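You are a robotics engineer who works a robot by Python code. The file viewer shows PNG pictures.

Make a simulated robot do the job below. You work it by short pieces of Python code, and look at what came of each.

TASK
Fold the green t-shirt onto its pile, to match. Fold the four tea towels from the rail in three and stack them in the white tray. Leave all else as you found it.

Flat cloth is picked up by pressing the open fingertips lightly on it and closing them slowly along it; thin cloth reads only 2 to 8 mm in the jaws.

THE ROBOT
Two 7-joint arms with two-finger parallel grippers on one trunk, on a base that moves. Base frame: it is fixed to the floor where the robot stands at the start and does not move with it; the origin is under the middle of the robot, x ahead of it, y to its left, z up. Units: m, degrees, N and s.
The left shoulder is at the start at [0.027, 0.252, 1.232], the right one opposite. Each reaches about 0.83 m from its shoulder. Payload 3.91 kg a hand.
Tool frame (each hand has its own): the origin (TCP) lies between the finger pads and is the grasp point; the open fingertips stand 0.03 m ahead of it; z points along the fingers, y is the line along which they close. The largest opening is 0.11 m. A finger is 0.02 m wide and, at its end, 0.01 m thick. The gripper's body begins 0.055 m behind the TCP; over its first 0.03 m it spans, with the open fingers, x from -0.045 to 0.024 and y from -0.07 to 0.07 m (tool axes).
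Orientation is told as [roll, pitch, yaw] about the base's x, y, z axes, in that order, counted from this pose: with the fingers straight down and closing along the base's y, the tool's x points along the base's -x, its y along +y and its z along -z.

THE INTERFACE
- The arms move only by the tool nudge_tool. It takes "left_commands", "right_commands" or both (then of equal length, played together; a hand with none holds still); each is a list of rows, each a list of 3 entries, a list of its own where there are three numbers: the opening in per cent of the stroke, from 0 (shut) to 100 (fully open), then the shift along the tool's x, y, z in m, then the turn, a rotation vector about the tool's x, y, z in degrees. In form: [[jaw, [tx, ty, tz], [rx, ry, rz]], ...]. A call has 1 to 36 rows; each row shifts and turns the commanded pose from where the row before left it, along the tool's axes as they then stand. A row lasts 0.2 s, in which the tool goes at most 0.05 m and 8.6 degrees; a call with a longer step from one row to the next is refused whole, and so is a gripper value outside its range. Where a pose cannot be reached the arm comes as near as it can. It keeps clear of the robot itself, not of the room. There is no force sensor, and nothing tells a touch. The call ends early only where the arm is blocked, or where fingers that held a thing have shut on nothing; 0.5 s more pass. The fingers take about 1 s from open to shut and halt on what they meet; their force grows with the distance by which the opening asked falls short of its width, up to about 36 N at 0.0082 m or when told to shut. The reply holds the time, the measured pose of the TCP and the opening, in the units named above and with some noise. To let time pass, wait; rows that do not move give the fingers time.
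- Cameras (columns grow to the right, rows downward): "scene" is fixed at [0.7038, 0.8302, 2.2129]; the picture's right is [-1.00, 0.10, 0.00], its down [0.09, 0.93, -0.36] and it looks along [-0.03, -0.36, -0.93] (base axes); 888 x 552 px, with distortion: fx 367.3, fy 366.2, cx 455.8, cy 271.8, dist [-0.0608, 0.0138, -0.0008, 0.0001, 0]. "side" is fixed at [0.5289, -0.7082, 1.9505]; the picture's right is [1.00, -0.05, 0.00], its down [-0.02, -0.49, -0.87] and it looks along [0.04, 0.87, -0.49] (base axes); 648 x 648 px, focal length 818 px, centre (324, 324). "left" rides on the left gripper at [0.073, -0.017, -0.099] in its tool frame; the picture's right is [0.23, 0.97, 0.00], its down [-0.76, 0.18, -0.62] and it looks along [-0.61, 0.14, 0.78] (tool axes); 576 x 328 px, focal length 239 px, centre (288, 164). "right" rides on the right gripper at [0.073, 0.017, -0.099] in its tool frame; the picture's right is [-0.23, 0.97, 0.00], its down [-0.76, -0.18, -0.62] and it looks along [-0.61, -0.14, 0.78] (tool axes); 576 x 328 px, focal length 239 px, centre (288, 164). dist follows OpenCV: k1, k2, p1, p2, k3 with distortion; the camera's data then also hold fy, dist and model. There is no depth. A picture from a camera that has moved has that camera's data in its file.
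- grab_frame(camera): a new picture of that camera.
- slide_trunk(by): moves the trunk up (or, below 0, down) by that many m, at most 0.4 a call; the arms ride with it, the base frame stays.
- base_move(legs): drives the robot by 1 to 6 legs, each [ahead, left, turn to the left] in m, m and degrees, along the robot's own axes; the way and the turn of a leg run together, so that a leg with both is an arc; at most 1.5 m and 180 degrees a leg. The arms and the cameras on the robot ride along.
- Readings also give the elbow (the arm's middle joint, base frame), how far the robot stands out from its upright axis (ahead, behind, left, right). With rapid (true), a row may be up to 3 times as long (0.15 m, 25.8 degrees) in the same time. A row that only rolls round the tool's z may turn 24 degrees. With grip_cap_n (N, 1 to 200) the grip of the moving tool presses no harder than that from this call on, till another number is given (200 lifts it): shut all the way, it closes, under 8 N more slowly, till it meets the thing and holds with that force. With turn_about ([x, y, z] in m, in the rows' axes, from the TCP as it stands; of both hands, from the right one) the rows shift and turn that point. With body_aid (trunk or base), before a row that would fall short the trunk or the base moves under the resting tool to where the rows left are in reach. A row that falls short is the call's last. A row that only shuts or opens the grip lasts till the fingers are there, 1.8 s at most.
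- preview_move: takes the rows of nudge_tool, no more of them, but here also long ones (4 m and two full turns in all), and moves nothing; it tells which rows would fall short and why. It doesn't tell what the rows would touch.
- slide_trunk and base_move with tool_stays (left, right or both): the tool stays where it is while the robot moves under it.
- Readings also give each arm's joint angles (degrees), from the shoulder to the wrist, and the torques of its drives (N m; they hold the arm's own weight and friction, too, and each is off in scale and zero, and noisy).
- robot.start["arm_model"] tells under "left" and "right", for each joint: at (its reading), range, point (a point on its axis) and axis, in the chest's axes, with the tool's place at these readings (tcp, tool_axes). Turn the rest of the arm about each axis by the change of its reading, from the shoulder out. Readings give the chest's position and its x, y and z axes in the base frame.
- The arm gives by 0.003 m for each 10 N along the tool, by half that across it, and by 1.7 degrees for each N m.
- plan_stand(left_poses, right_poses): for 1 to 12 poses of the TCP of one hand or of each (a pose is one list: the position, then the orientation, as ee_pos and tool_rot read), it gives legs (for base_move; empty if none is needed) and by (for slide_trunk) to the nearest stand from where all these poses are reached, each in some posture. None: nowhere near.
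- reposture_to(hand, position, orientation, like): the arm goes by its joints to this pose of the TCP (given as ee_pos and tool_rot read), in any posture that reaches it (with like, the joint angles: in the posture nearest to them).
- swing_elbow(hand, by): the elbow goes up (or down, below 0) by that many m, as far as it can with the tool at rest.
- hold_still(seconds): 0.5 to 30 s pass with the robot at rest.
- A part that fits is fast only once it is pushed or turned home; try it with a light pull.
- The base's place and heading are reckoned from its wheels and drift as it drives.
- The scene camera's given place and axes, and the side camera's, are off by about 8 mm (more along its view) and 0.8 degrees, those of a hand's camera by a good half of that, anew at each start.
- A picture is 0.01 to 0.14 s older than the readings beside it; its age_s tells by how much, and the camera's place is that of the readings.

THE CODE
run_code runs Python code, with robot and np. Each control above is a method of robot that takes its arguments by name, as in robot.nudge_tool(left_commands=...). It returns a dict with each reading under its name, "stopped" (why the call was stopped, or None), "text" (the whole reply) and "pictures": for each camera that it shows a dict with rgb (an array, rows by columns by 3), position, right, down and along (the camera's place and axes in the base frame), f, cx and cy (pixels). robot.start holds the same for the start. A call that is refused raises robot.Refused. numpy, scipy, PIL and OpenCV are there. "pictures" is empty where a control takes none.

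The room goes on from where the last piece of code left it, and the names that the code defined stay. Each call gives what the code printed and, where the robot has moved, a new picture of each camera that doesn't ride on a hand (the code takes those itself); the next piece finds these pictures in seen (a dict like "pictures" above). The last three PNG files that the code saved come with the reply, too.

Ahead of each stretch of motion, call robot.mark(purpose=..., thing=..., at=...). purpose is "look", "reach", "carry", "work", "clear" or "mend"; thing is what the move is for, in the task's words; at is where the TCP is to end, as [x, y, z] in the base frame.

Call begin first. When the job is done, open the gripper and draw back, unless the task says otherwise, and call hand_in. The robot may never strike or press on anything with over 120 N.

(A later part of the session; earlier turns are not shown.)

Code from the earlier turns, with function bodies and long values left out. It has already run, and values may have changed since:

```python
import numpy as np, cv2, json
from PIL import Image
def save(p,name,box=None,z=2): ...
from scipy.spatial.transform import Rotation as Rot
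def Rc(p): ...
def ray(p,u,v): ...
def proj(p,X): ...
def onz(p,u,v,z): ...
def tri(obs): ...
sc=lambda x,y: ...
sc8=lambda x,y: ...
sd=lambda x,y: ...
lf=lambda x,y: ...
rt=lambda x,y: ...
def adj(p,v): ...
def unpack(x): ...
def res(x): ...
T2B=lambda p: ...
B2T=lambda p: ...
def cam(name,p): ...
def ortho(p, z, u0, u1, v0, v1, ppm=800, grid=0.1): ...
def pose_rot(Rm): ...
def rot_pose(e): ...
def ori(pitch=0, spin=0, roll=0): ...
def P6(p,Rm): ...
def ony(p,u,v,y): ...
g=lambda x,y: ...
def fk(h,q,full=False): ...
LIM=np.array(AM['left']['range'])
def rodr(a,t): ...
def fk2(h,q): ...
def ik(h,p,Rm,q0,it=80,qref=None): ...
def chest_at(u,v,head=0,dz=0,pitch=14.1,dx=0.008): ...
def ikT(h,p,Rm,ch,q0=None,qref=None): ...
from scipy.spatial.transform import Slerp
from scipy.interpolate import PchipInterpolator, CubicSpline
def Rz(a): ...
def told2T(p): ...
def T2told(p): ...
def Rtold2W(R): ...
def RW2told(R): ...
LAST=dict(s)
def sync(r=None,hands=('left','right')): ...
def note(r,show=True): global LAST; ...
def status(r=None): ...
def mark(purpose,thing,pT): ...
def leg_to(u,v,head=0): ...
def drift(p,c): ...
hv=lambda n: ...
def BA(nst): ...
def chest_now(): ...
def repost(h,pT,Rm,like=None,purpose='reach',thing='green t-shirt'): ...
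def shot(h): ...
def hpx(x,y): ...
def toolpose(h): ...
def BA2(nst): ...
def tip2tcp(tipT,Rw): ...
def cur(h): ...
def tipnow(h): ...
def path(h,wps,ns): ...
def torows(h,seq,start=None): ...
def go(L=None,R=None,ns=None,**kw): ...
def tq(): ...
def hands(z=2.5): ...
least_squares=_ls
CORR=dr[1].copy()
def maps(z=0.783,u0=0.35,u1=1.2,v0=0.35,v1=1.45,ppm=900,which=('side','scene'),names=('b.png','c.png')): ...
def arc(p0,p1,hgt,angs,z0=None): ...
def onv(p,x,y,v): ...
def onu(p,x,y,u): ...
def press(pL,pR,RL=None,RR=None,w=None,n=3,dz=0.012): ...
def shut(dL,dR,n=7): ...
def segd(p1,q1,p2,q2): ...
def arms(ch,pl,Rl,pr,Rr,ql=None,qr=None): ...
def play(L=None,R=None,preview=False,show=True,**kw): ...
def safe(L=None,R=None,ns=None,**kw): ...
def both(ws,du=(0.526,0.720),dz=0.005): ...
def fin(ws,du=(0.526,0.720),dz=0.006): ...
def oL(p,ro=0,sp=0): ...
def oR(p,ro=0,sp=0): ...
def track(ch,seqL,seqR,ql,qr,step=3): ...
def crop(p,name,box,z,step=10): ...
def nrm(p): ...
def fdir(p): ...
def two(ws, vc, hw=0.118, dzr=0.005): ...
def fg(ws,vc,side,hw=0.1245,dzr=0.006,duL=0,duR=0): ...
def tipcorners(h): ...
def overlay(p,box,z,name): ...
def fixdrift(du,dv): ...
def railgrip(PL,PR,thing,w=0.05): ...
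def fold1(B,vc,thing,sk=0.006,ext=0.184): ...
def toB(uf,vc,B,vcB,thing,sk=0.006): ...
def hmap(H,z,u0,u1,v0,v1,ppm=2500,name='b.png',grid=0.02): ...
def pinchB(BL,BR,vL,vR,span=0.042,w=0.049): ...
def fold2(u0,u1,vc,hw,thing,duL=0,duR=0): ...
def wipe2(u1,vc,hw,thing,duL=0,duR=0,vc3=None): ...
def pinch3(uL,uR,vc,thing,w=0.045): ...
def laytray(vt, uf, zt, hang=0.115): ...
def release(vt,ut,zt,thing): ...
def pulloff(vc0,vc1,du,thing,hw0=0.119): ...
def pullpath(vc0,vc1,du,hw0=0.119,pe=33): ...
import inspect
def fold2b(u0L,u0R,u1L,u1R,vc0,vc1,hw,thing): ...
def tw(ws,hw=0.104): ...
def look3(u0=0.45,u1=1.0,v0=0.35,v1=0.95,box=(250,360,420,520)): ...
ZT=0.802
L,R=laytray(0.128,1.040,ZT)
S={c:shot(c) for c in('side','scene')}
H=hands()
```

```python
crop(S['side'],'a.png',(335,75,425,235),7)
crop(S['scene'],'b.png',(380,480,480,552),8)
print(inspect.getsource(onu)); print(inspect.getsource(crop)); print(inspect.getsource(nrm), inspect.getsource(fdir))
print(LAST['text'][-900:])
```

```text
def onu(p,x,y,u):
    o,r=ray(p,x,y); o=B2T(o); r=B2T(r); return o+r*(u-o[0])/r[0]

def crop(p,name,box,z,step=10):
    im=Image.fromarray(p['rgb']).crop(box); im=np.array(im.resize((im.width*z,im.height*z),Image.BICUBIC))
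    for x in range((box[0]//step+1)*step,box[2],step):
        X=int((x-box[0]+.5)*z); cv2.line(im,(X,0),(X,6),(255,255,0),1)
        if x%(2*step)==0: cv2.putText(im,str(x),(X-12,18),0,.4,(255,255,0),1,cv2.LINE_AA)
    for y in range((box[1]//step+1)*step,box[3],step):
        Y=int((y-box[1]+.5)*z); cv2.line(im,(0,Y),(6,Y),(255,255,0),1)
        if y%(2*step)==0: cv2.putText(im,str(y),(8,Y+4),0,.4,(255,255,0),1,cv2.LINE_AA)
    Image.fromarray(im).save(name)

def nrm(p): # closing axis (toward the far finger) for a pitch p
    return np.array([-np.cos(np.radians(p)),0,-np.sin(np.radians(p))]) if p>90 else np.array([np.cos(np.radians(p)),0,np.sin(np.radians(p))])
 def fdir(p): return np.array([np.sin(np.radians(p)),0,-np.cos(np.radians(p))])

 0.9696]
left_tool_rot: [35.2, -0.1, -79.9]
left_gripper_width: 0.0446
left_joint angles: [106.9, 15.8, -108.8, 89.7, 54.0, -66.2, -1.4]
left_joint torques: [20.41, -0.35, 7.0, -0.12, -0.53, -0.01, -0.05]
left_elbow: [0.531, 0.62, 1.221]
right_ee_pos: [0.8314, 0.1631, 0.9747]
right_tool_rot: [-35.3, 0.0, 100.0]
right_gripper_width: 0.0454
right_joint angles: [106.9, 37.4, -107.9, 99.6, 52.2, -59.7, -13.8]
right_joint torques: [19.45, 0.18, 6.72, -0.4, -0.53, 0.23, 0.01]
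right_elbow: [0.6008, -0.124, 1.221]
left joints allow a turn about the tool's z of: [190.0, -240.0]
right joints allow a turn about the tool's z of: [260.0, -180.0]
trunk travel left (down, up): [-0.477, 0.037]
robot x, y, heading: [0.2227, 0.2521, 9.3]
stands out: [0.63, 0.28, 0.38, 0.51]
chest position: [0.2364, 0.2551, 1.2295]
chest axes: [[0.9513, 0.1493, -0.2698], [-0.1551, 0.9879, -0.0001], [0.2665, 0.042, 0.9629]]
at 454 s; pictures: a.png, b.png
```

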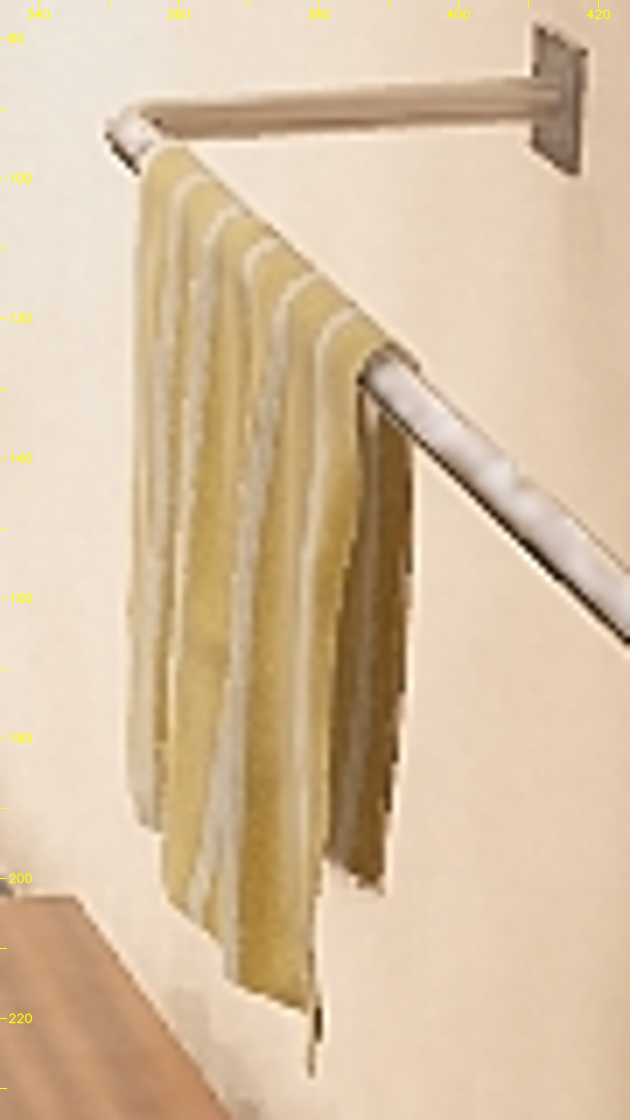

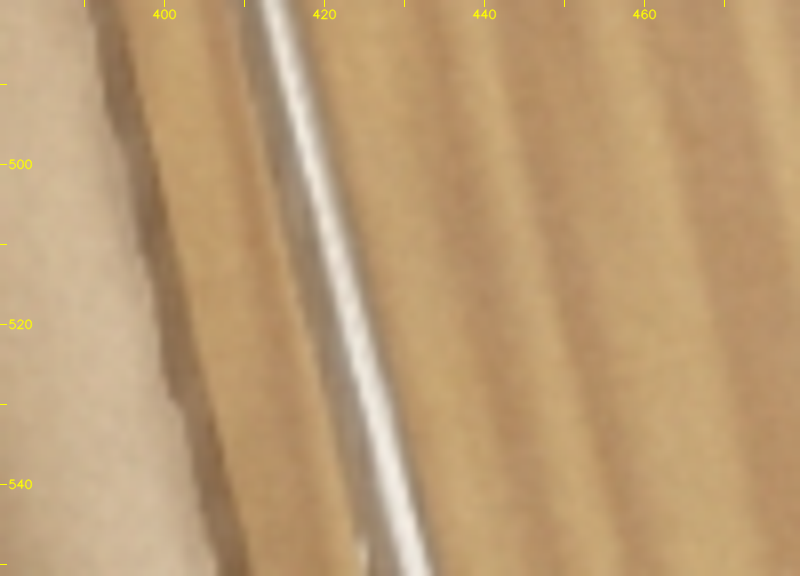

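```python
p=S['side']
for n,(x,y) in [('top right',(390,124.5)),('top left',(357.5,96))]:
    print(n,np.round(B2T(onz(p,x,y,1.418)),3), np.round(onu(p,x,y,0.96),3))
for v in (1.0,1.02,1.04): print('BR',np.round(onv(p,379,228,v),3),'back',np.round(onv(p,389,202,v),3))
for v in (1.25,1.28,1.31): print('BL',np.round(onv(p,353,189,v),3))
print(leg_to(0.235,1.07,0))
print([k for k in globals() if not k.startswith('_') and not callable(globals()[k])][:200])
```

```text
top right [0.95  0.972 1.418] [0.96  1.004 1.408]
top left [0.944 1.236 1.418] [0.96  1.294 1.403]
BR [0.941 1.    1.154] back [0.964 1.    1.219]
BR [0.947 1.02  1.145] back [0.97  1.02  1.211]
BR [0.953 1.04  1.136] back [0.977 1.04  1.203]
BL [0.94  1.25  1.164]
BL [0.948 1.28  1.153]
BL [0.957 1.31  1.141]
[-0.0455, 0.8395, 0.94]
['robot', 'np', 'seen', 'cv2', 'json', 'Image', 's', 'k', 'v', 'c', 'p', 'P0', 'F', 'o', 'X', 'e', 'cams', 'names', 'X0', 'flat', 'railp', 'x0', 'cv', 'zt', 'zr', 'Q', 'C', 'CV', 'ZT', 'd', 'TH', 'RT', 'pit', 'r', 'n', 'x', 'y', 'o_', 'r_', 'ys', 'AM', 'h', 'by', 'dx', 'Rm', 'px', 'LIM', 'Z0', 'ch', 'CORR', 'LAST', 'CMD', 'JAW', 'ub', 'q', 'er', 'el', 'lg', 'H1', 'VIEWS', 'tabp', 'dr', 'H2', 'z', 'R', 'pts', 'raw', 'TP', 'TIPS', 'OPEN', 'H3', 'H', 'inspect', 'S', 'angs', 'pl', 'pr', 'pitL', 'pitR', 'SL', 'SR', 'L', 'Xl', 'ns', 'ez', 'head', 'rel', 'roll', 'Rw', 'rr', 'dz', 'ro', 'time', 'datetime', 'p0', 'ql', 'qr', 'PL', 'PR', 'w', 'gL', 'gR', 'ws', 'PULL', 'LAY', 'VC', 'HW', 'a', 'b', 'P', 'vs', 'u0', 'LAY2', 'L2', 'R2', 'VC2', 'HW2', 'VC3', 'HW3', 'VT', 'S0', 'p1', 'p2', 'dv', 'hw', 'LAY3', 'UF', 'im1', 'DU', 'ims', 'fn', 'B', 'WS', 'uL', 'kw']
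at 454 s; pictures: none, as the robot has not moved
```

```python
import types
fs=[k for k,v in globals().items() if isinstance(v,types.FunctionType)]
print(fs)
crop(S['side'],'a.png',(150,130,410,330),4)
```

```text
['save', 'least_squares', 'Rc', 'ray', 'proj', 'onz', 'tri', 'sc', 'sc8', 'sd', 'lf', 'rt', 'adj', 'unpack', 'res', 'T2B', 'B2T', 'cam', 'ortho', 'pose_rot', 'rot_pose', 'ori', 'P6', 'ony', 'g', 'fk', 'rodr', 'fk2', 'ik', 'chest_at', 'ikT', 'Rz', 'told2T', 'T2told', 'Rtold2W', 'RW2told', 'sync', 'note', 'status', 'mark', 'leg_to', 'drift', 'hv', 'l1', 'r1', 'BA', 'chest_now', 'repost', 'shot', 'hpx', 'toolpose', 'l2', 'r2', 'BA2', 'tip2tcp', 'cur', 'tipnow', 'path', 'torows', 'play', 'go', 'tq', 'hands', '_ls', 'maps', 'arc', 'onv', 'onu', 'press', 'shut', 'segd', 'arms', 'safe', 'both', 'f', 'fin', 'oL', 'oR', 'track', 'crop', 'nrm', 'fdir', 'two', 'fg', 'hmap', 'tipcorners', 'overlay', 'fixdrift', 'railgrip', 'fold1', 'toB', 'pinchB', 'fold2', 'wipe2', 'pinch3', 'laytray', 'release', 'pulloff', 'pullpath', 'fold2b', 'tw', 'look3']
at 454 s; pictures: a.png
```

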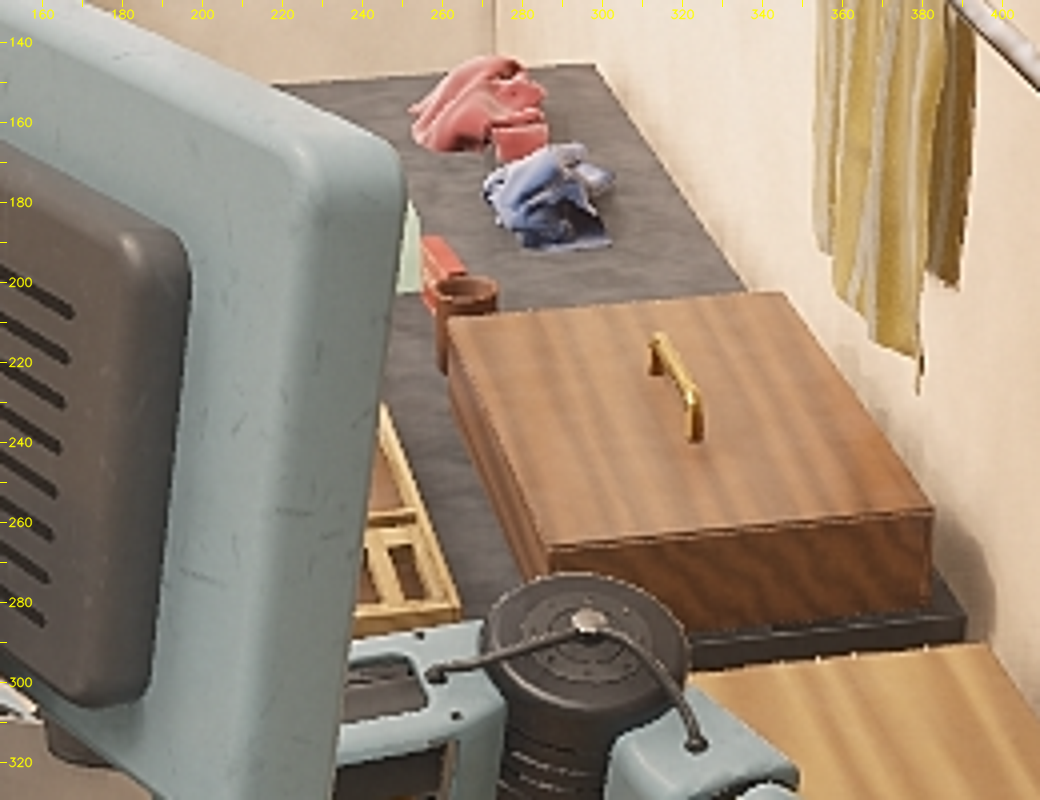

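```python
p=S['side']
for z in (0.76,0.78):
    a=B2T(onz(p,382,280,z)); print('box foot',np.round(a,3),'top',np.round(onv(p,382.5,256,a[1]),3), np.round(onv(p,286,266,a[1]),3))
```

```text
box foot [1.103 1.475 0.76 ] top [1.102 1.475 0.845] [0.79  1.475 0.844]
box foot [1.091 1.437 0.78 ] top [1.09  1.437 0.864] [0.784 1.437 0.863]
at 454 s; pictures: none, as the robot has not moved
```

```python
def simtrack(ch,startL,startR,Lw,Rw_,ns,ql,qr):
    def pth(st,wps):
        P=[np.array(st[0])]+[np.array(w[0],float) for w in wps]; Rs=[st[1]]+[w[1] for w in wps]
        t=np.r_[0,np.cumsum(ns)]; tt=np.arange(1,t[-1]+1)
        return list(zip(PchipInterpolator(t,np.array(P))(tt),Slerp(t,Rot.from_matrix(np.array(Rs)))(tt).as_matrix()))
    c,Rch=ch; q={'left':np.array(ql,float),'right':np.array(qr,float)}
    for i,(a,b) in enumerate(zip(pth(startL,Lw),pth(startR,Rw_))):
        out=[]
        for h,s in(('left',a),('right',b)):
            q[h],e,er,pts=ik(h,Rch.T@(T2B(tip2tcp(s[0],s[1]))-c),Rch.T@s[1],q[h])
            out.append('%s e%.3f el%s wr%s'%(q[h].astype(int).tolist(),e,np.round(B2T(Rch@pts[3]+c),2),np.round(B2T(Rch@pts[5]+c),2)))
        if i%2==1: print(i,np.round(a[0],2),*out)
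bu,bv=0.24,1.07
ch=chest_at(bu,bv,0,dz=-0.008,pitch=15.9,dx=0.015)
sh=np.array([bu-0.274,bv-0.23,0])
sL=(cur('left')[0]+sh,cur('left')[1]); sR=(cur('right')[0]+sh,cur('right')[1])
L,R=two([(0.85,1.02,87,0.05),(0.865,1.095,138,0.05),(0.955,1.175,140,0.05)],1.145,0.125,0.0)
L2,R2=pullpath(1.145,1.05,0.0)
simtrack(ch,sL,sR,L+L2,R+R2,[7,6,4,4,5,5],LAST['left_joint angles'],LAST['right_joint angles'])
```

```text
1 [0.84 1.17 0.97] [108, 26, -113, 103, 32, -66, 10] e0.000 el[0.59 1.44 1.23] wr[0.67 1.17 1.11] [104, 32, -108, 106, 30, -67, 4] e0.000 el[0.57 0.66 1.21] wr[0.67 0.94 1.11]
3 [0.85 1.23 0.99] [107, 35, -117, 111, 9, -69, 19] e0.000 el[0.56 1.49 1.22] wr[0.65 1.23 1.08] [101, 25, -109, 106, 11, -76, 15] e0.000 el[0.59 0.7  1.19] wr[0.65 0.99 1.08]
5 [0.85 1.27 1.01] [103, 40, -120, 113, -11, -73, 26] e0.000 el[0.54 1.52 1.2 ] wr[0.63 1.27 1.05] [98, 19, -112, 103, -4, -84, 21] e0.000 el[0.59 0.73 1.17] wr[0.63 1.02 1.05]
7 [0.85 1.27 1.03] [99, 39, -121, 109, -30, -81, 32] e0.000 el[0.54 1.51 1.18] wr[0.63 1.27 1.01] [96, 16, -116, 98, -20, -90, 27] e0.000 el[0.59 0.75 1.16] wr[0.63 1.02 1.01]
9 [0.86 1.27 1.05] [95, 35, -122, 100, -46, -89, 38] e0.000 el[0.55 1.5  1.16] wr[0.65 1.27 0.97] [94, 12, -120, 89, -35, -97, 32] e0.000 el[0.6  0.77 1.14] wr[0.65 1.02 0.97]
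11 [0.86 1.27 1.08] [92, 30, -122, 86, -57, -97, 44] e0.000 el[0.56 1.47 1.14] wr[0.69 1.27 0.94] [92, 7, -123, 75, -46, -102, 38] e0.000 el[0.59 0.8  1.13] wr[0.69 1.02 0.94]
13 [0.88 1.27 1.11] [92, 26, -120, 76, -61, -99, 49] e0.000 el[0.57 1.45 1.14] wr[0.74 1.27 0.95] [92, 4, -124, 64, -50, -101, 43] e0.000 el[0.6  0.82 1.13] wr[0.74 1.02 0.95]
15 [0.94 1.27 1.15] [95, 21, -118, 62, -58, -90, 56] e0.000 el[0.59 1.42 1.15] wr[0.8  1.27 0.99] [94, 0, -121, 47, -48, -91, 51] e0.000 el[0.6  0.84 1.14] wr[0.8  1.02 0.99]
17 [0.94 1.27 1.19] [102, 27, -116, 76, -52, -84, 48] e0.000 el[0.58 1.45 1.19] wr[0.78 1.27 1.05] [102, 6, -118, 64, -42, -87, 42] e0.000 el[0.61 0.81 1.19] wr[0.78 1.02 1.05]
19 [0.88 1.27 1.23] [112, 40, -114, 108, -35, -80, 29] e0.000 el[0.55 1.52 1.24] wr[0.69 1.27 1.13] [111, 16, -112, 97, -26, -90, 23] e0.000 el[0.6  0.75 1.24] wr[0.69 1.03 1.13]
21 [0.83 1.26 1.27] [122, 47, -109, 126, -10, -79, 15] e0.000 el[0.51 1.55 1.28] wr[0.61 1.26 1.22] [118, 21, -102, 114, -4, -93, 11] e0.000 el[0.59 0.72 1.29] wr[0.61 1.02 1.23]
23 [0.78 1.26 1.3 ] [134, 50, -102, 134, 21, -80, 4] e0.000 el[0.48 1.56 1.33] wr[0.56 1.26 1.31] [124, 23, -90, 122, 21, -97, 3] e0.000 el[0.57 0.71 1.32] wr[0.56 1.02 1.32]
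25 [0.74 1.26 1.33] [145, 50, -94, 132, 53, -82, -4] e0.000 el[0.46 1.56 1.37] wr[0.53 1.26 1.4 ] [129, 24, -77, 121, 46, -103, -2] e0.000 el[0.56 0.71 1.35] wr[0.53 1.01 1.4 ]
27 [0.69 1.26 1.35] [152, 47, -89, 125, 80, -88, -12] e0.000 el[0.44 1.55 1.4 ] wr[0.51 1.26 1.47] [132, 23, -67, 115, 68, -109, -6] e0.000 el[0.55 0.71 1.38] wr[0.51 1.   1.48]
29 [0.65 1.25 1.37] [155, 42, -85, 114, 100, -96, -17] e0.000 el[0.44 1.53 1.43] wr[0.51 1.25 1.54] [138, 22, -65, 107, 89, -113, -7] e0.000 el[0.53 0.71 1.41] wr[0.51 0.99 1.54]
at 454 s; pictures: none, as the robot has not moved
```

```python
mark('reach','yellow tea towel',[0.935,1.27,1.155])
r=robot.base_move(legs=[leg_to(0.238,1.068,0)]); note(r,False); sync(r); status(r)
if not r['stopped']:
    L,R=two([(0.85,1.02,87,0.05),(0.865,1.095,138,0.05)],1.145,0.125,0.0); safe(L,R,[7,6])
S={c:shot(c) for c in('side','scene')}
H=hands()
overlay(S['side'],(290,150,410,290),7,'b.png')
```

```text
l T [0.8379 1.0942 0.9694] err [0. 0. 0.] w 0.0446 q [107, 16, -109, 90, 54, -66, -2] elb [0.63 1.37 1.22]
r T [0.8349 0.8645 0.9745] err [0. 0. 0.] w 0.0454 q [107, 37, -108, 100, 52, -60, -14] elb [0.55 0.63 1.22]
base T [0.255 1.065] head -2.0 chest [0.268 1.068 1.229] pitch 15.6 t 462.0
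rows 13 max step 0.0392 8.5 every row is in reach
l T [0.8445 1.2703 1.073 ] err [-0.4  0.3  0.3] w 0.0506 q [86, 34, -114, 84, -70, -99, 44] elb [0.57 1.47 1.11]
r T [0.8449 1.0202 1.0738] err [-0.1  0.2  1.1] w 0.0482 q [86, 6, -116, 68, -61, -100, 38] elb [0.59 0.8  1.1 ]
base T [0.255 1.065] head -2.0 chest [0.268 1.068 1.23 ] pitch 15.5 t 465.0
at 465 s; pictures: scene, side, a.png, b.png
```

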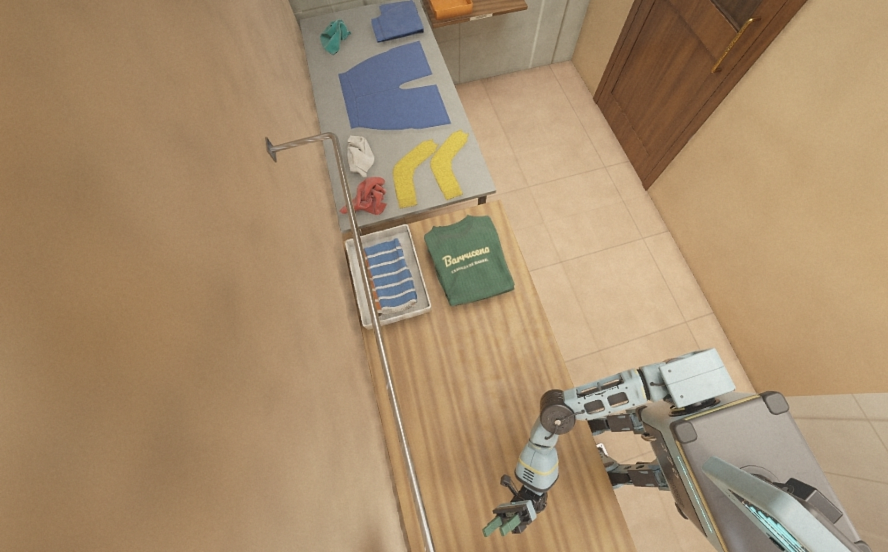

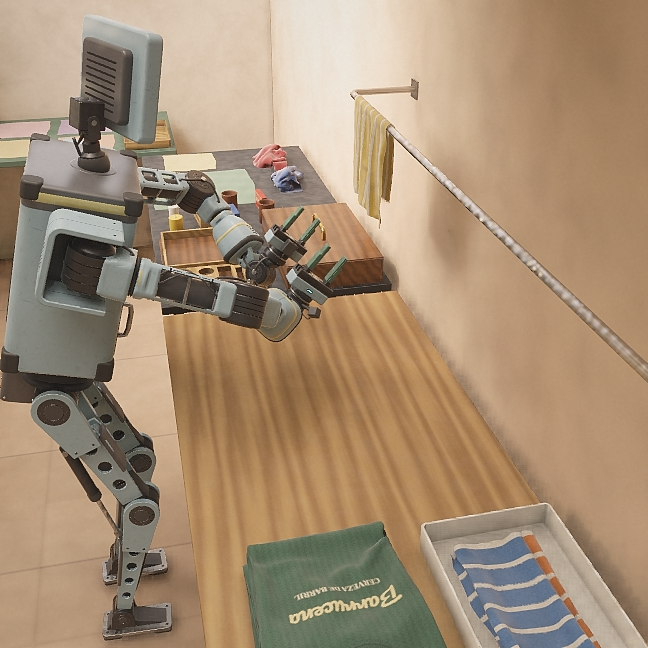

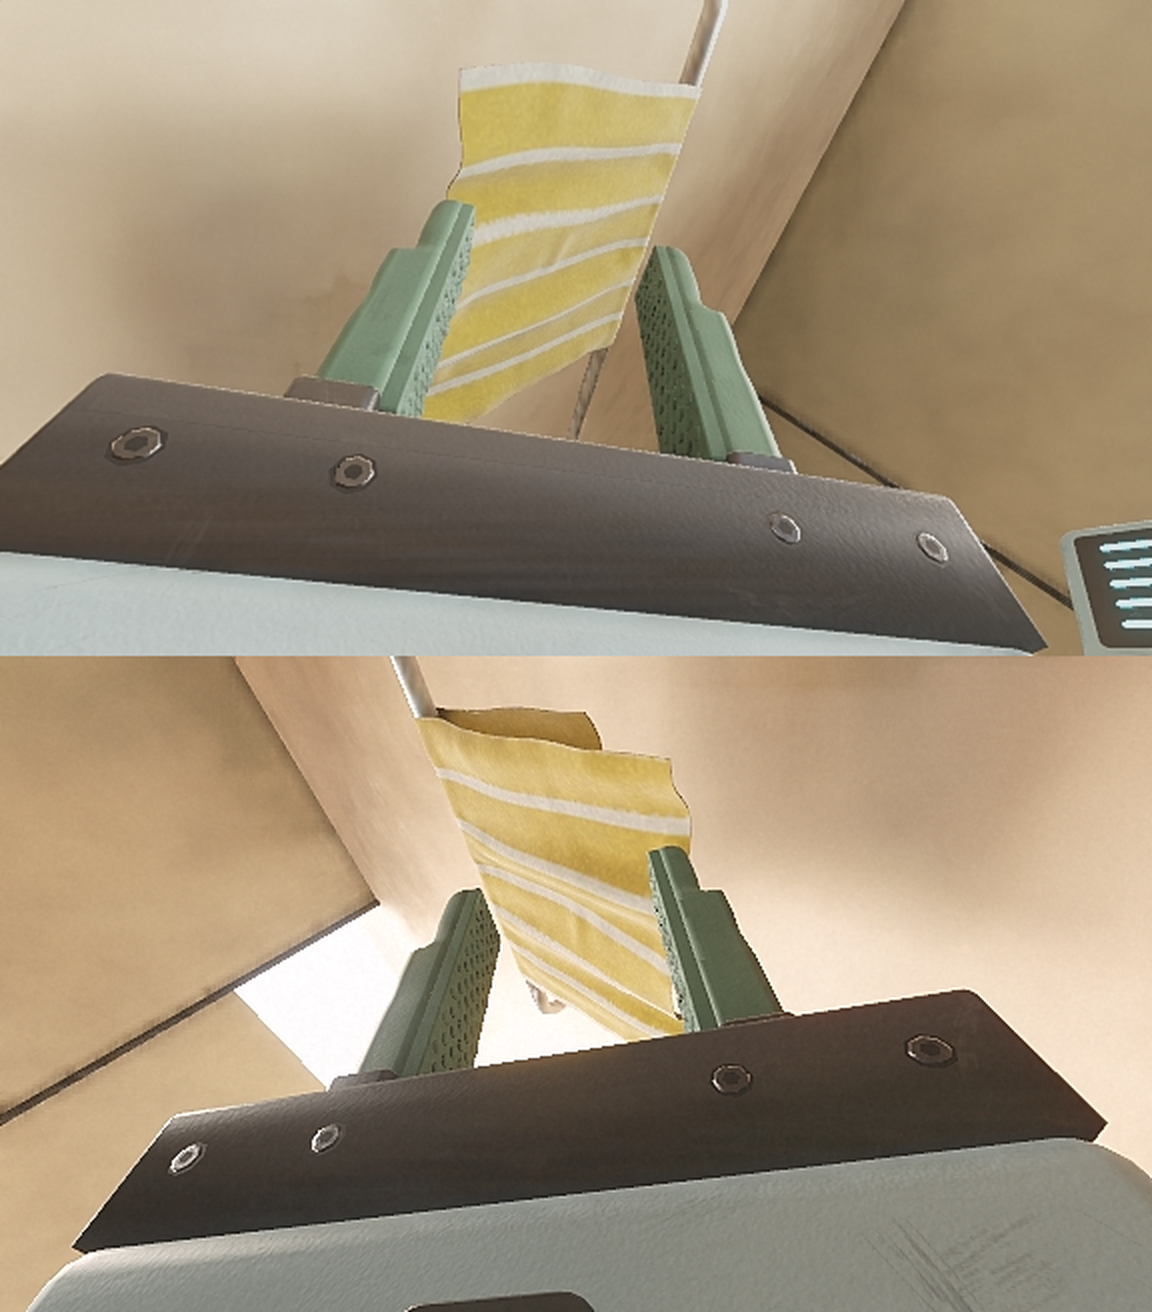

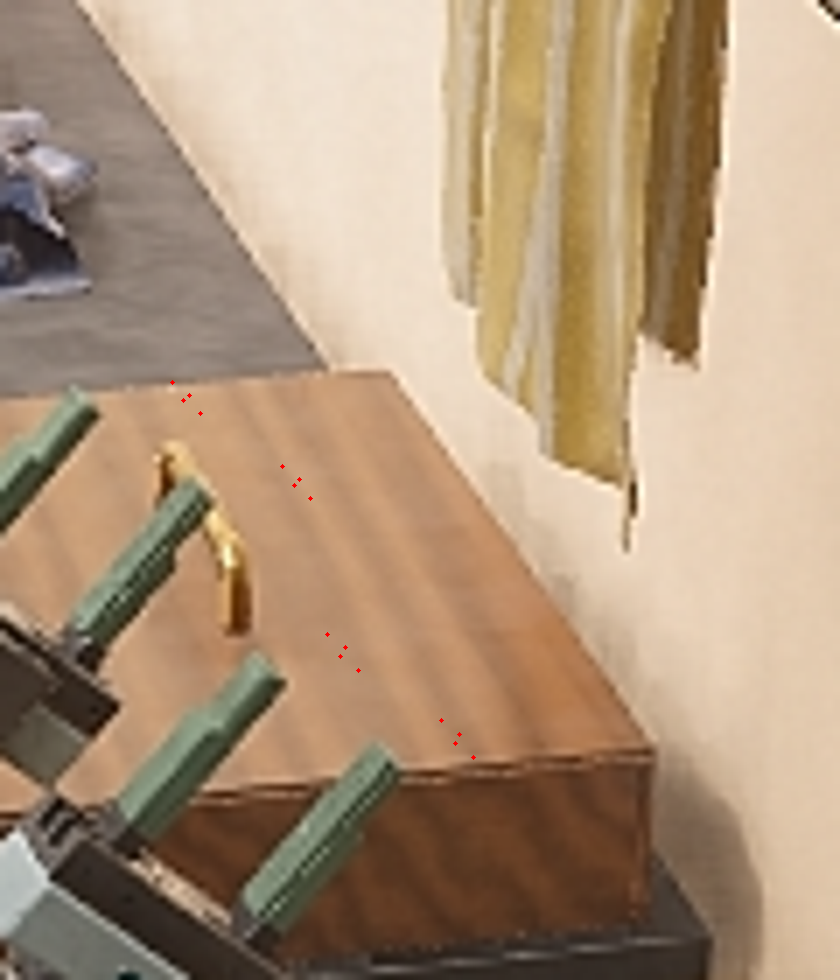

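```python
overlay(S['scene'],(465,490,545,552),10,'a.png')
crop(S['side'],'b.png',(280,195,360,275),10)
for h in('left','right'):
    tc=tipcorners(h); print(h,np.round(proj(S['side'],np.array([tc[:4].mean(0),tc[4:].mean(0)])),1).tolist(),np.round(proj(S['scene'],np.array([tc[:4].mean(0),tc[4:].mean(0)])),1).tolist())
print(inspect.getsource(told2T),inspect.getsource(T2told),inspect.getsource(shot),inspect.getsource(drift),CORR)
```

```text
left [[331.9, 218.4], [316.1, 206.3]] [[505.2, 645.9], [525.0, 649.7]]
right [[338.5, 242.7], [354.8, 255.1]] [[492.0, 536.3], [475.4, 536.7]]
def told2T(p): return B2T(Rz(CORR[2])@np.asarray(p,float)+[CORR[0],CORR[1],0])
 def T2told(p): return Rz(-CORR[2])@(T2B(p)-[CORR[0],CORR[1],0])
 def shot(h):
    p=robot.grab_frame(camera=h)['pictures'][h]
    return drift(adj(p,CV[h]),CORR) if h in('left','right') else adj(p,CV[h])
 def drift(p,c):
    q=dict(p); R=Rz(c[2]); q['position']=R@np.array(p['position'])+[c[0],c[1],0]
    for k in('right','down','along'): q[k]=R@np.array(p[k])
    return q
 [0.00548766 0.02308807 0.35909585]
at 465 s; pictures: a.png, b.png
```

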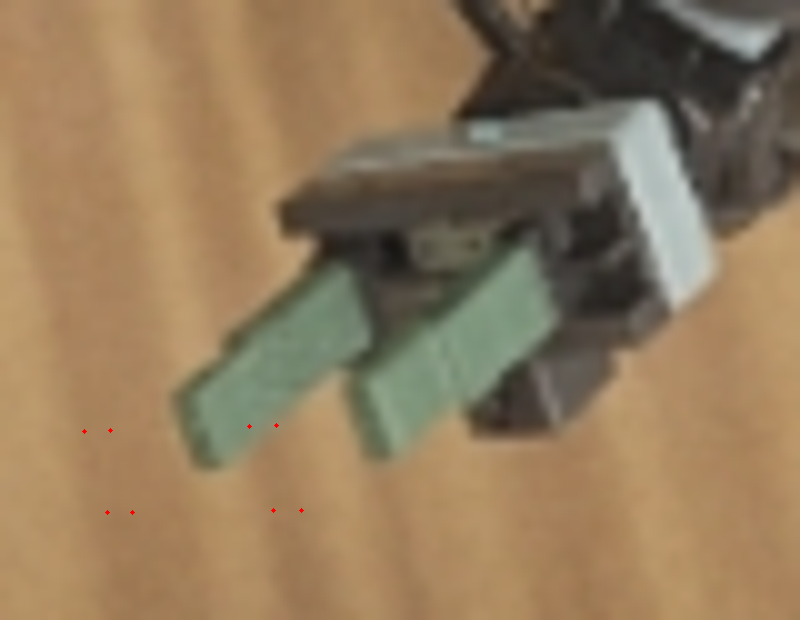

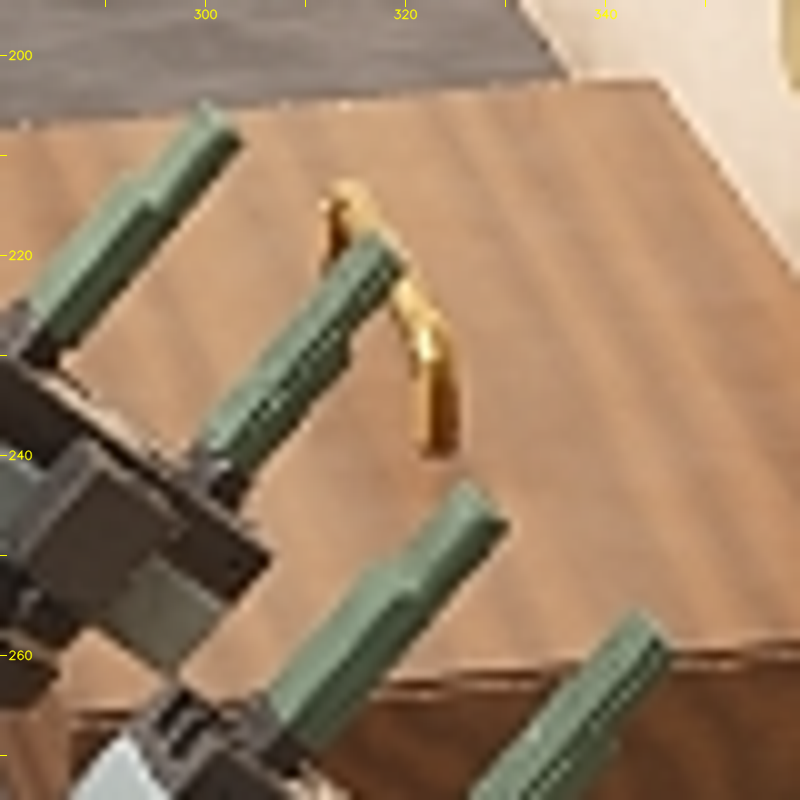

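```python
C0=CORR.copy(); b=LAST['robot x, y, heading']; bT=told2T([b[0],b[1],0])
tips={h:[B2T(x) for x in (tipcorners(h)[:4].mean(0),tipcorners(h)[4:].mean(0))] for h in('left','right')}
bias={'left':np.array([-0.004,0,0.002]),'right':np.array([0.003,0,-0.004])}
obs=[('left',0,'side',318.2,219.6),('left',1,'side',301.8,206.6),('right',0,'side',328.2,244.8),('right',1,'side',344.8,257.6),('right',0,'scene',501.5,531.2),('right',1,'scene',483.8,532.5)]
def rs(x):
    o=[]
    for h,i,c,px,py in obs:
        P=Rz(x[2])@(tips[h][i]-bT)+bT+[x[0],x[1],0]+bias[h]
        o+=list(proj(S[c],T2B(P))[0]-[px,py])
    return o
f_=least_squares(rs,[0,0,0]); print(f_.x,np.round(f_.fun,1))
crop(H['left'],'a.png',(190,10,370,190),5); crop(H['right'],'b.png',(190,10,370,190),5)
```

```text
[-0.03003824 -0.01816365  1.54364857] [-0.2 -0.4  0.3  0.6  0.3  0.7  0.1  0.1 -0.2  0.3  0.7  0. ]
at 465 s; pictures: a.png, b.png
```

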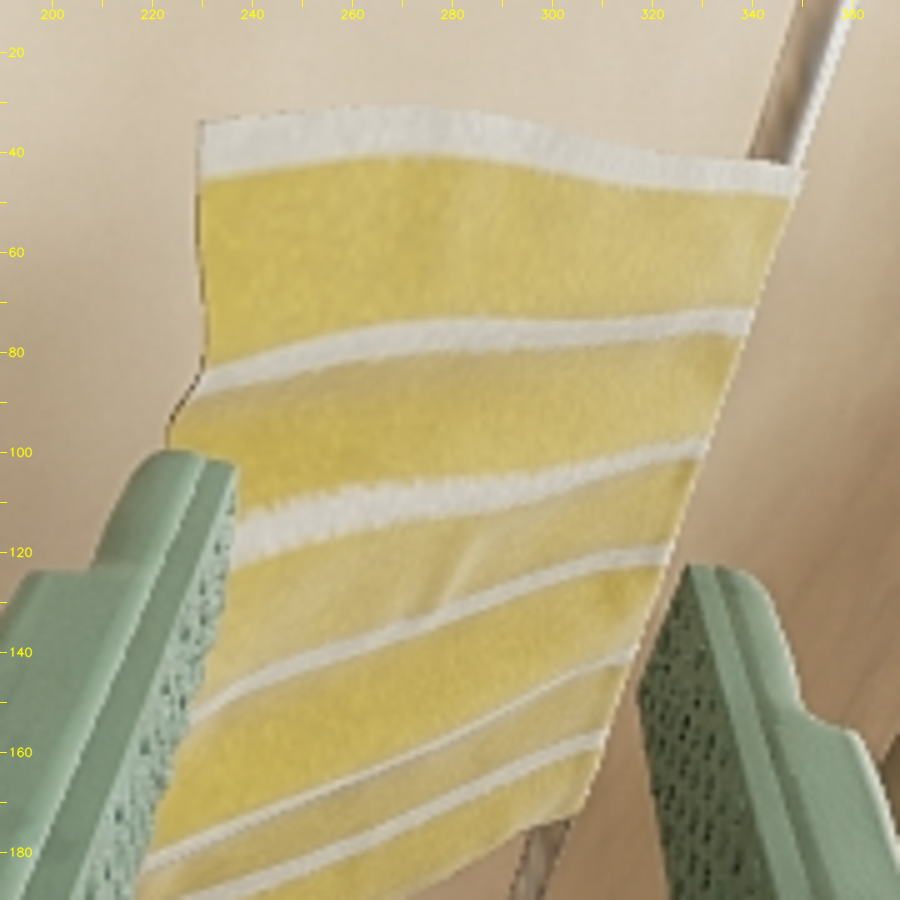

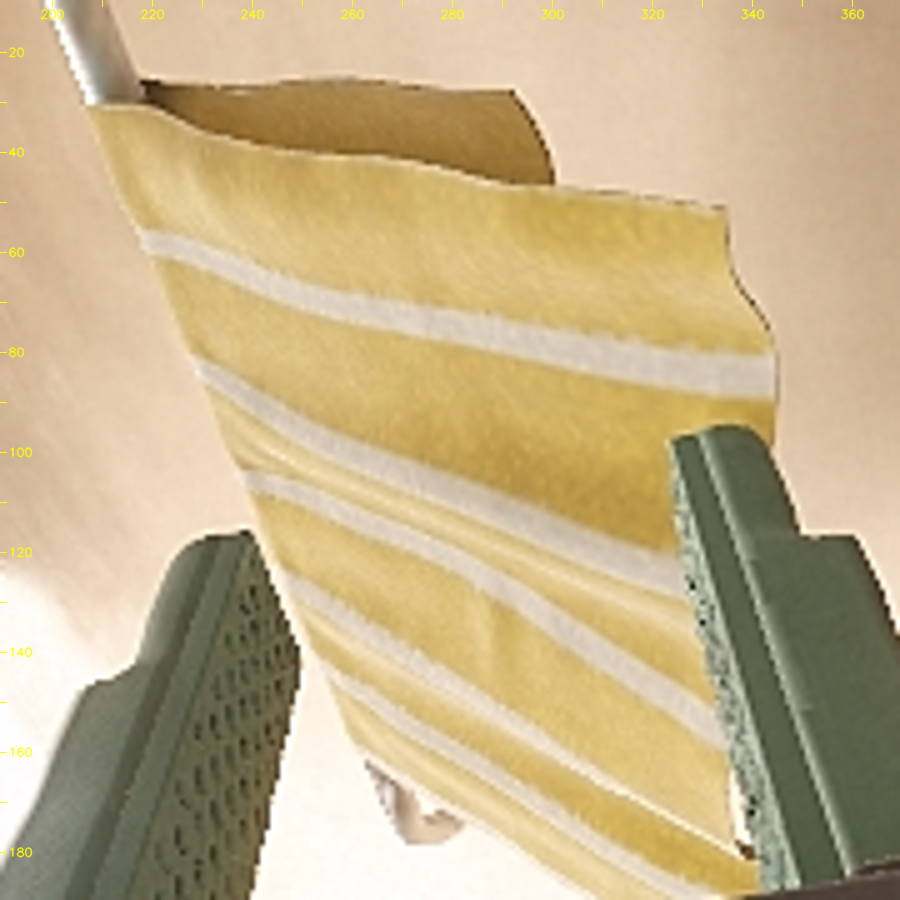

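```python
def fixpose(du,dv,dth):
    b=LAST['robot x, y, heading']; t0=told2T([b[0],b[1],0]); CORR[2]+=dth
    t1=told2T([b[0],b[1],0]); d=t0+[du,dv,0]-t1; fixdrift(d[0],d[1])
fixpose(*f_.x); status()
H={h:shot(h) for h in('left','right')}
def T3(o): X,e=tri(o); return np.round(B2T(X),4),[x.tolist() for x in e]
print('BL',T3([(H['left'],229.5,34),(S['side'],353.3,188.5)]))
print('BR',T3([(H['right'],334.5,51.5),(S['side'],379,228)]))
print('back BR',T3([(H['right'],292,28),(S['side'],389,202)]))
print('top R',T3([(H['right'],207.5,30.5),(S['side'],386,128),(H['left'],305.5,171)]))
print('top L',T3([(H['left'],350,44),(S['side'],354.5,99),(H['right'],261,158)]))
for z in (1.145,1.15,1.155):
    print(z,'L edge',[np.round(B2T(onz(H['left'],x,y,z))[:2],3).tolist() for x,y in[(229.5,34),(229,55),(230.5,83),(223,97)]],'R edge',[np.round(B2T(onz(H['right'],x,y,z))[:2],3).tolist() for x,y in[(334.5,51.5),(335.5,63),(343,75),(344.5,88)]])
```

```text
l T [0.8088 1.268  1.073 ] err [-0.4  0.3  0.3] w 0.0506 q [86, 34, -114, 84, -70, -99, 44] elb [0.53 1.46 1.11]
r T [0.8158 1.0179 1.0738] err [-0.1  0.2  1.1] w 0.0482 q [86, 6, -116, 68, -61, -100, 38] elb [0.56 0.79 1.1 ]
base T [0.225 1.047] head -0.5 chest [0.238 1.05  1.23 ] pitch 15.5 t 465.0
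BL (array([0.9506, 1.2856, 1.1523]), [[-0.4, 0.1], [-0.1, -0.1]])
BR (array([0.9464, 1.0182, 1.1455]), [[0.0, -0.0], [-0.0, -0.0]])
back BR (array([0.964 , 1.0012, 1.2191]), [[0.2, -0.2], [-0.1, -0.1]])
top R (array([0.9475, 0.9936, 1.4025]), [[0.8, -1.0], [0.0, 0.6], [1.2, -0.3]])
top L (array([0.948 , 1.2714, 1.4033]), [[0.2, 2.2], [0.8, -0.8], [0.8, 1.4]])
1.145 L edge [[0.941, 1.288], [0.94, 1.271], [0.935, 1.246], [0.945, 1.227]] R edge [[0.946, 1.018], [0.945, 1.029], [0.954, 1.045], [0.955, 1.059]]
1.15 L edge [[0.947, 1.287], [0.946, 1.269], [0.941, 1.243], [0.951, 1.223]] R edge [[0.951, 1.02], [0.951, 1.031], [0.96, 1.048], [0.961, 1.062]]
1.155 L edge [[0.953, 1.285], [0.952, 1.266], [0.947, 1.24], [0.958, 1.219]] R edge [[0.957, 1.023], [0.957, 1.034], [0.966, 1.051], [0.967, 1.066]]
at 465 s; pictures: none, as the robot has not moved
```

```python
PL=[0.954,1.268,1.178]; PR=[0.952,1.036,1.1725]
railgrip(PL,PR,'yellow tea towel')
H=hands(); crop(shot('side'),'b.png',(320,150,420,270),8)
```

```text
rows 6 max step 0.0511 0.8 right hand would fall short: row 3, 4, 5, 6 (row 3: the arm is stretched; short by 0.015 m and 0.0 degrees; the last pose is in reach with the trunk moved by -0.15 m; with body_aid the robot looks for a place from which the rows are in reach)
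Traceback (most recent call last):
  File "code187", line 2, in <module>
    railgrip(PL,PR,'yellow tea towel')
    ~~~~~~~~^^^^^^^^^^^^^^^^^^^^^^^^^^
  File "code120", line 5, in railgrip
    return safe(L,R,[3,3])
  File "code55", line 19, in safe
    if 'every row' not in r['text']: raise RuntimeError('not in reach')
                                     ^^^^^^^^^^^^^^^^^^^^^^^^^^^^^^^^^^
RuntimeError: not in reach
at 465 s; pictures: scene, side
```

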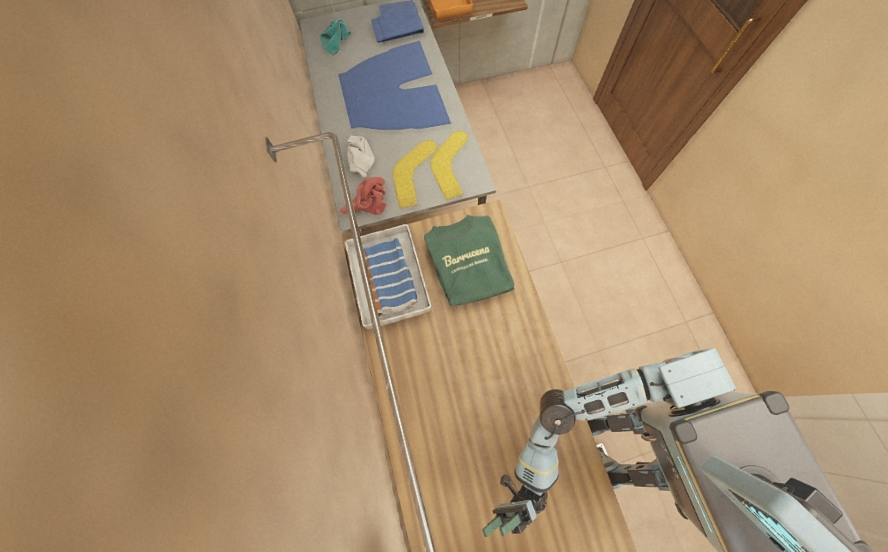

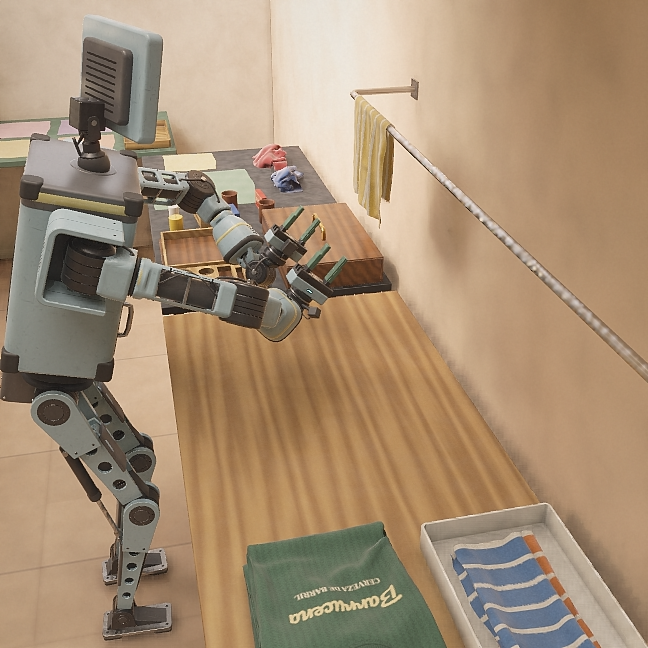

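```python
c0,Rc0=chest_now()
def test(du,dv,dth):
    b=LAST['robot x, y, heading']; bB=T2B(told2T([b[0],b[1],0])); c=Rz(dth)@(c0-bB)+bB+T2B([du,dv,0]); Rch=Rz(dth)@Rc0
    out=[]
    for h,P,o in(('left',PL,oL),('right',PR,oR)):
        g_=np.array(P)+nrm(140)*0.025
        for X in (g_-0.045*fdir(140),g_):
            q,e,er,pts=ik(h,Rch.T@(T2B(tip2tcp(X,o(140)))-c),Rch.T@o(140),LAST[h+'_joint angles'])
            out.append((int(q[3]),round(e,3),round(float(np.linalg.norm(pts[5]-pts[1])),3)))
    print(du,dv,dth,out)
for a in [(0,0,0),(0.025,0,0),(0.035,0,0),(0.025,0,4),(0.02,0,6),(0.03,0,5)]: test(*a)
print(LIM)
```

```text
0 0 0 [(49, np.float64(0.0), 0.606), (42, np.float64(0.0), 0.618), (7, np.float64(0.01), 0.643), (7, np.float64(0.019), 0.643)]
0.025 0 0 [(60, np.float64(0.0), 0.584), (55, np.float64(0.0), 0.595), (30, np.float64(0.0), 0.633), (10, np.float64(0.001), 0.643)]
0.035 0 0 [(64, np.float64(0.0), 0.575), (59, np.float64(0.0), 0.586), (37, np.float64(0.0), 0.625), (28, np.float64(0.0), 0.635)]
0.025 0 4 [(53, np.float64(0.0), 0.599), (46, np.float64(0.0), 0.612), (42, np.float64(0.0), 0.618), (35, np.float64(0.0), 0.628)]
0.02 0 6 [(46, np.float64(0.0), 0.612), (37, np.float64(0.0), 0.625), (44, np.float64(0.0), 0.615), (38, np.float64(0.0), 0.625)]
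0.03 0 5 [(53, np.float64(0.0), 0.599), (46, np.float64(0.0), 0.611), (47, np.float64(0.0), 0.61), (41, np.float64(0.0), 0.62)]
[[ -66.  170.]
 [ -23.  147.]
 [-147.  147.]
 [   2.  144.]
 [-164.  164.]
 [-115.  115.]
 [-172.  172.]]
at 465 s; pictures: none, as the robot has not moved
```

```python
r=robot.base_move(legs=[leg_to(0.26,1.047,1.2)]); note(r,False); sync(r); status(r)
S={c:shot(c) for c in('side','scene')}
H={h:shot(h) for h in('left','right')}
overlay(S['side'],(290,190,390,280),9,'c.png')
for h,P,n in(('left',[0.9506,1.2856,1.1523],'a.png'),('right',[0.9464,1.0182,1.1455],'b.png')):
    print(h,proj(H[h],T2B(P))); crop(H[h],n,(190,0,390,150),5)
```

```text
l T [0.8378 1.2836 1.0736] err [0. 0. 0.] w 0.0506 q [86, 34, -114, 84, -70, -99, 44] elb [0.56 1.47 1.12]
r T [0.8515 1.0341 1.0735] err [0. 0. 0.] w 0.0482 q [86, 6, -116, 68, -61, -100, 38] elb [0.61 0.8  1.1 ]
base T [0.262 1.05 ] head 1.3 chest [0.273 1.051 1.23 ] pitch 15.5 t 466.4
left [[247.40181428  66.31412366]]
right [[303.57531523  44.59249116]]
at 466 s; pictures: scene, side, c.png, a.png, b.png
```

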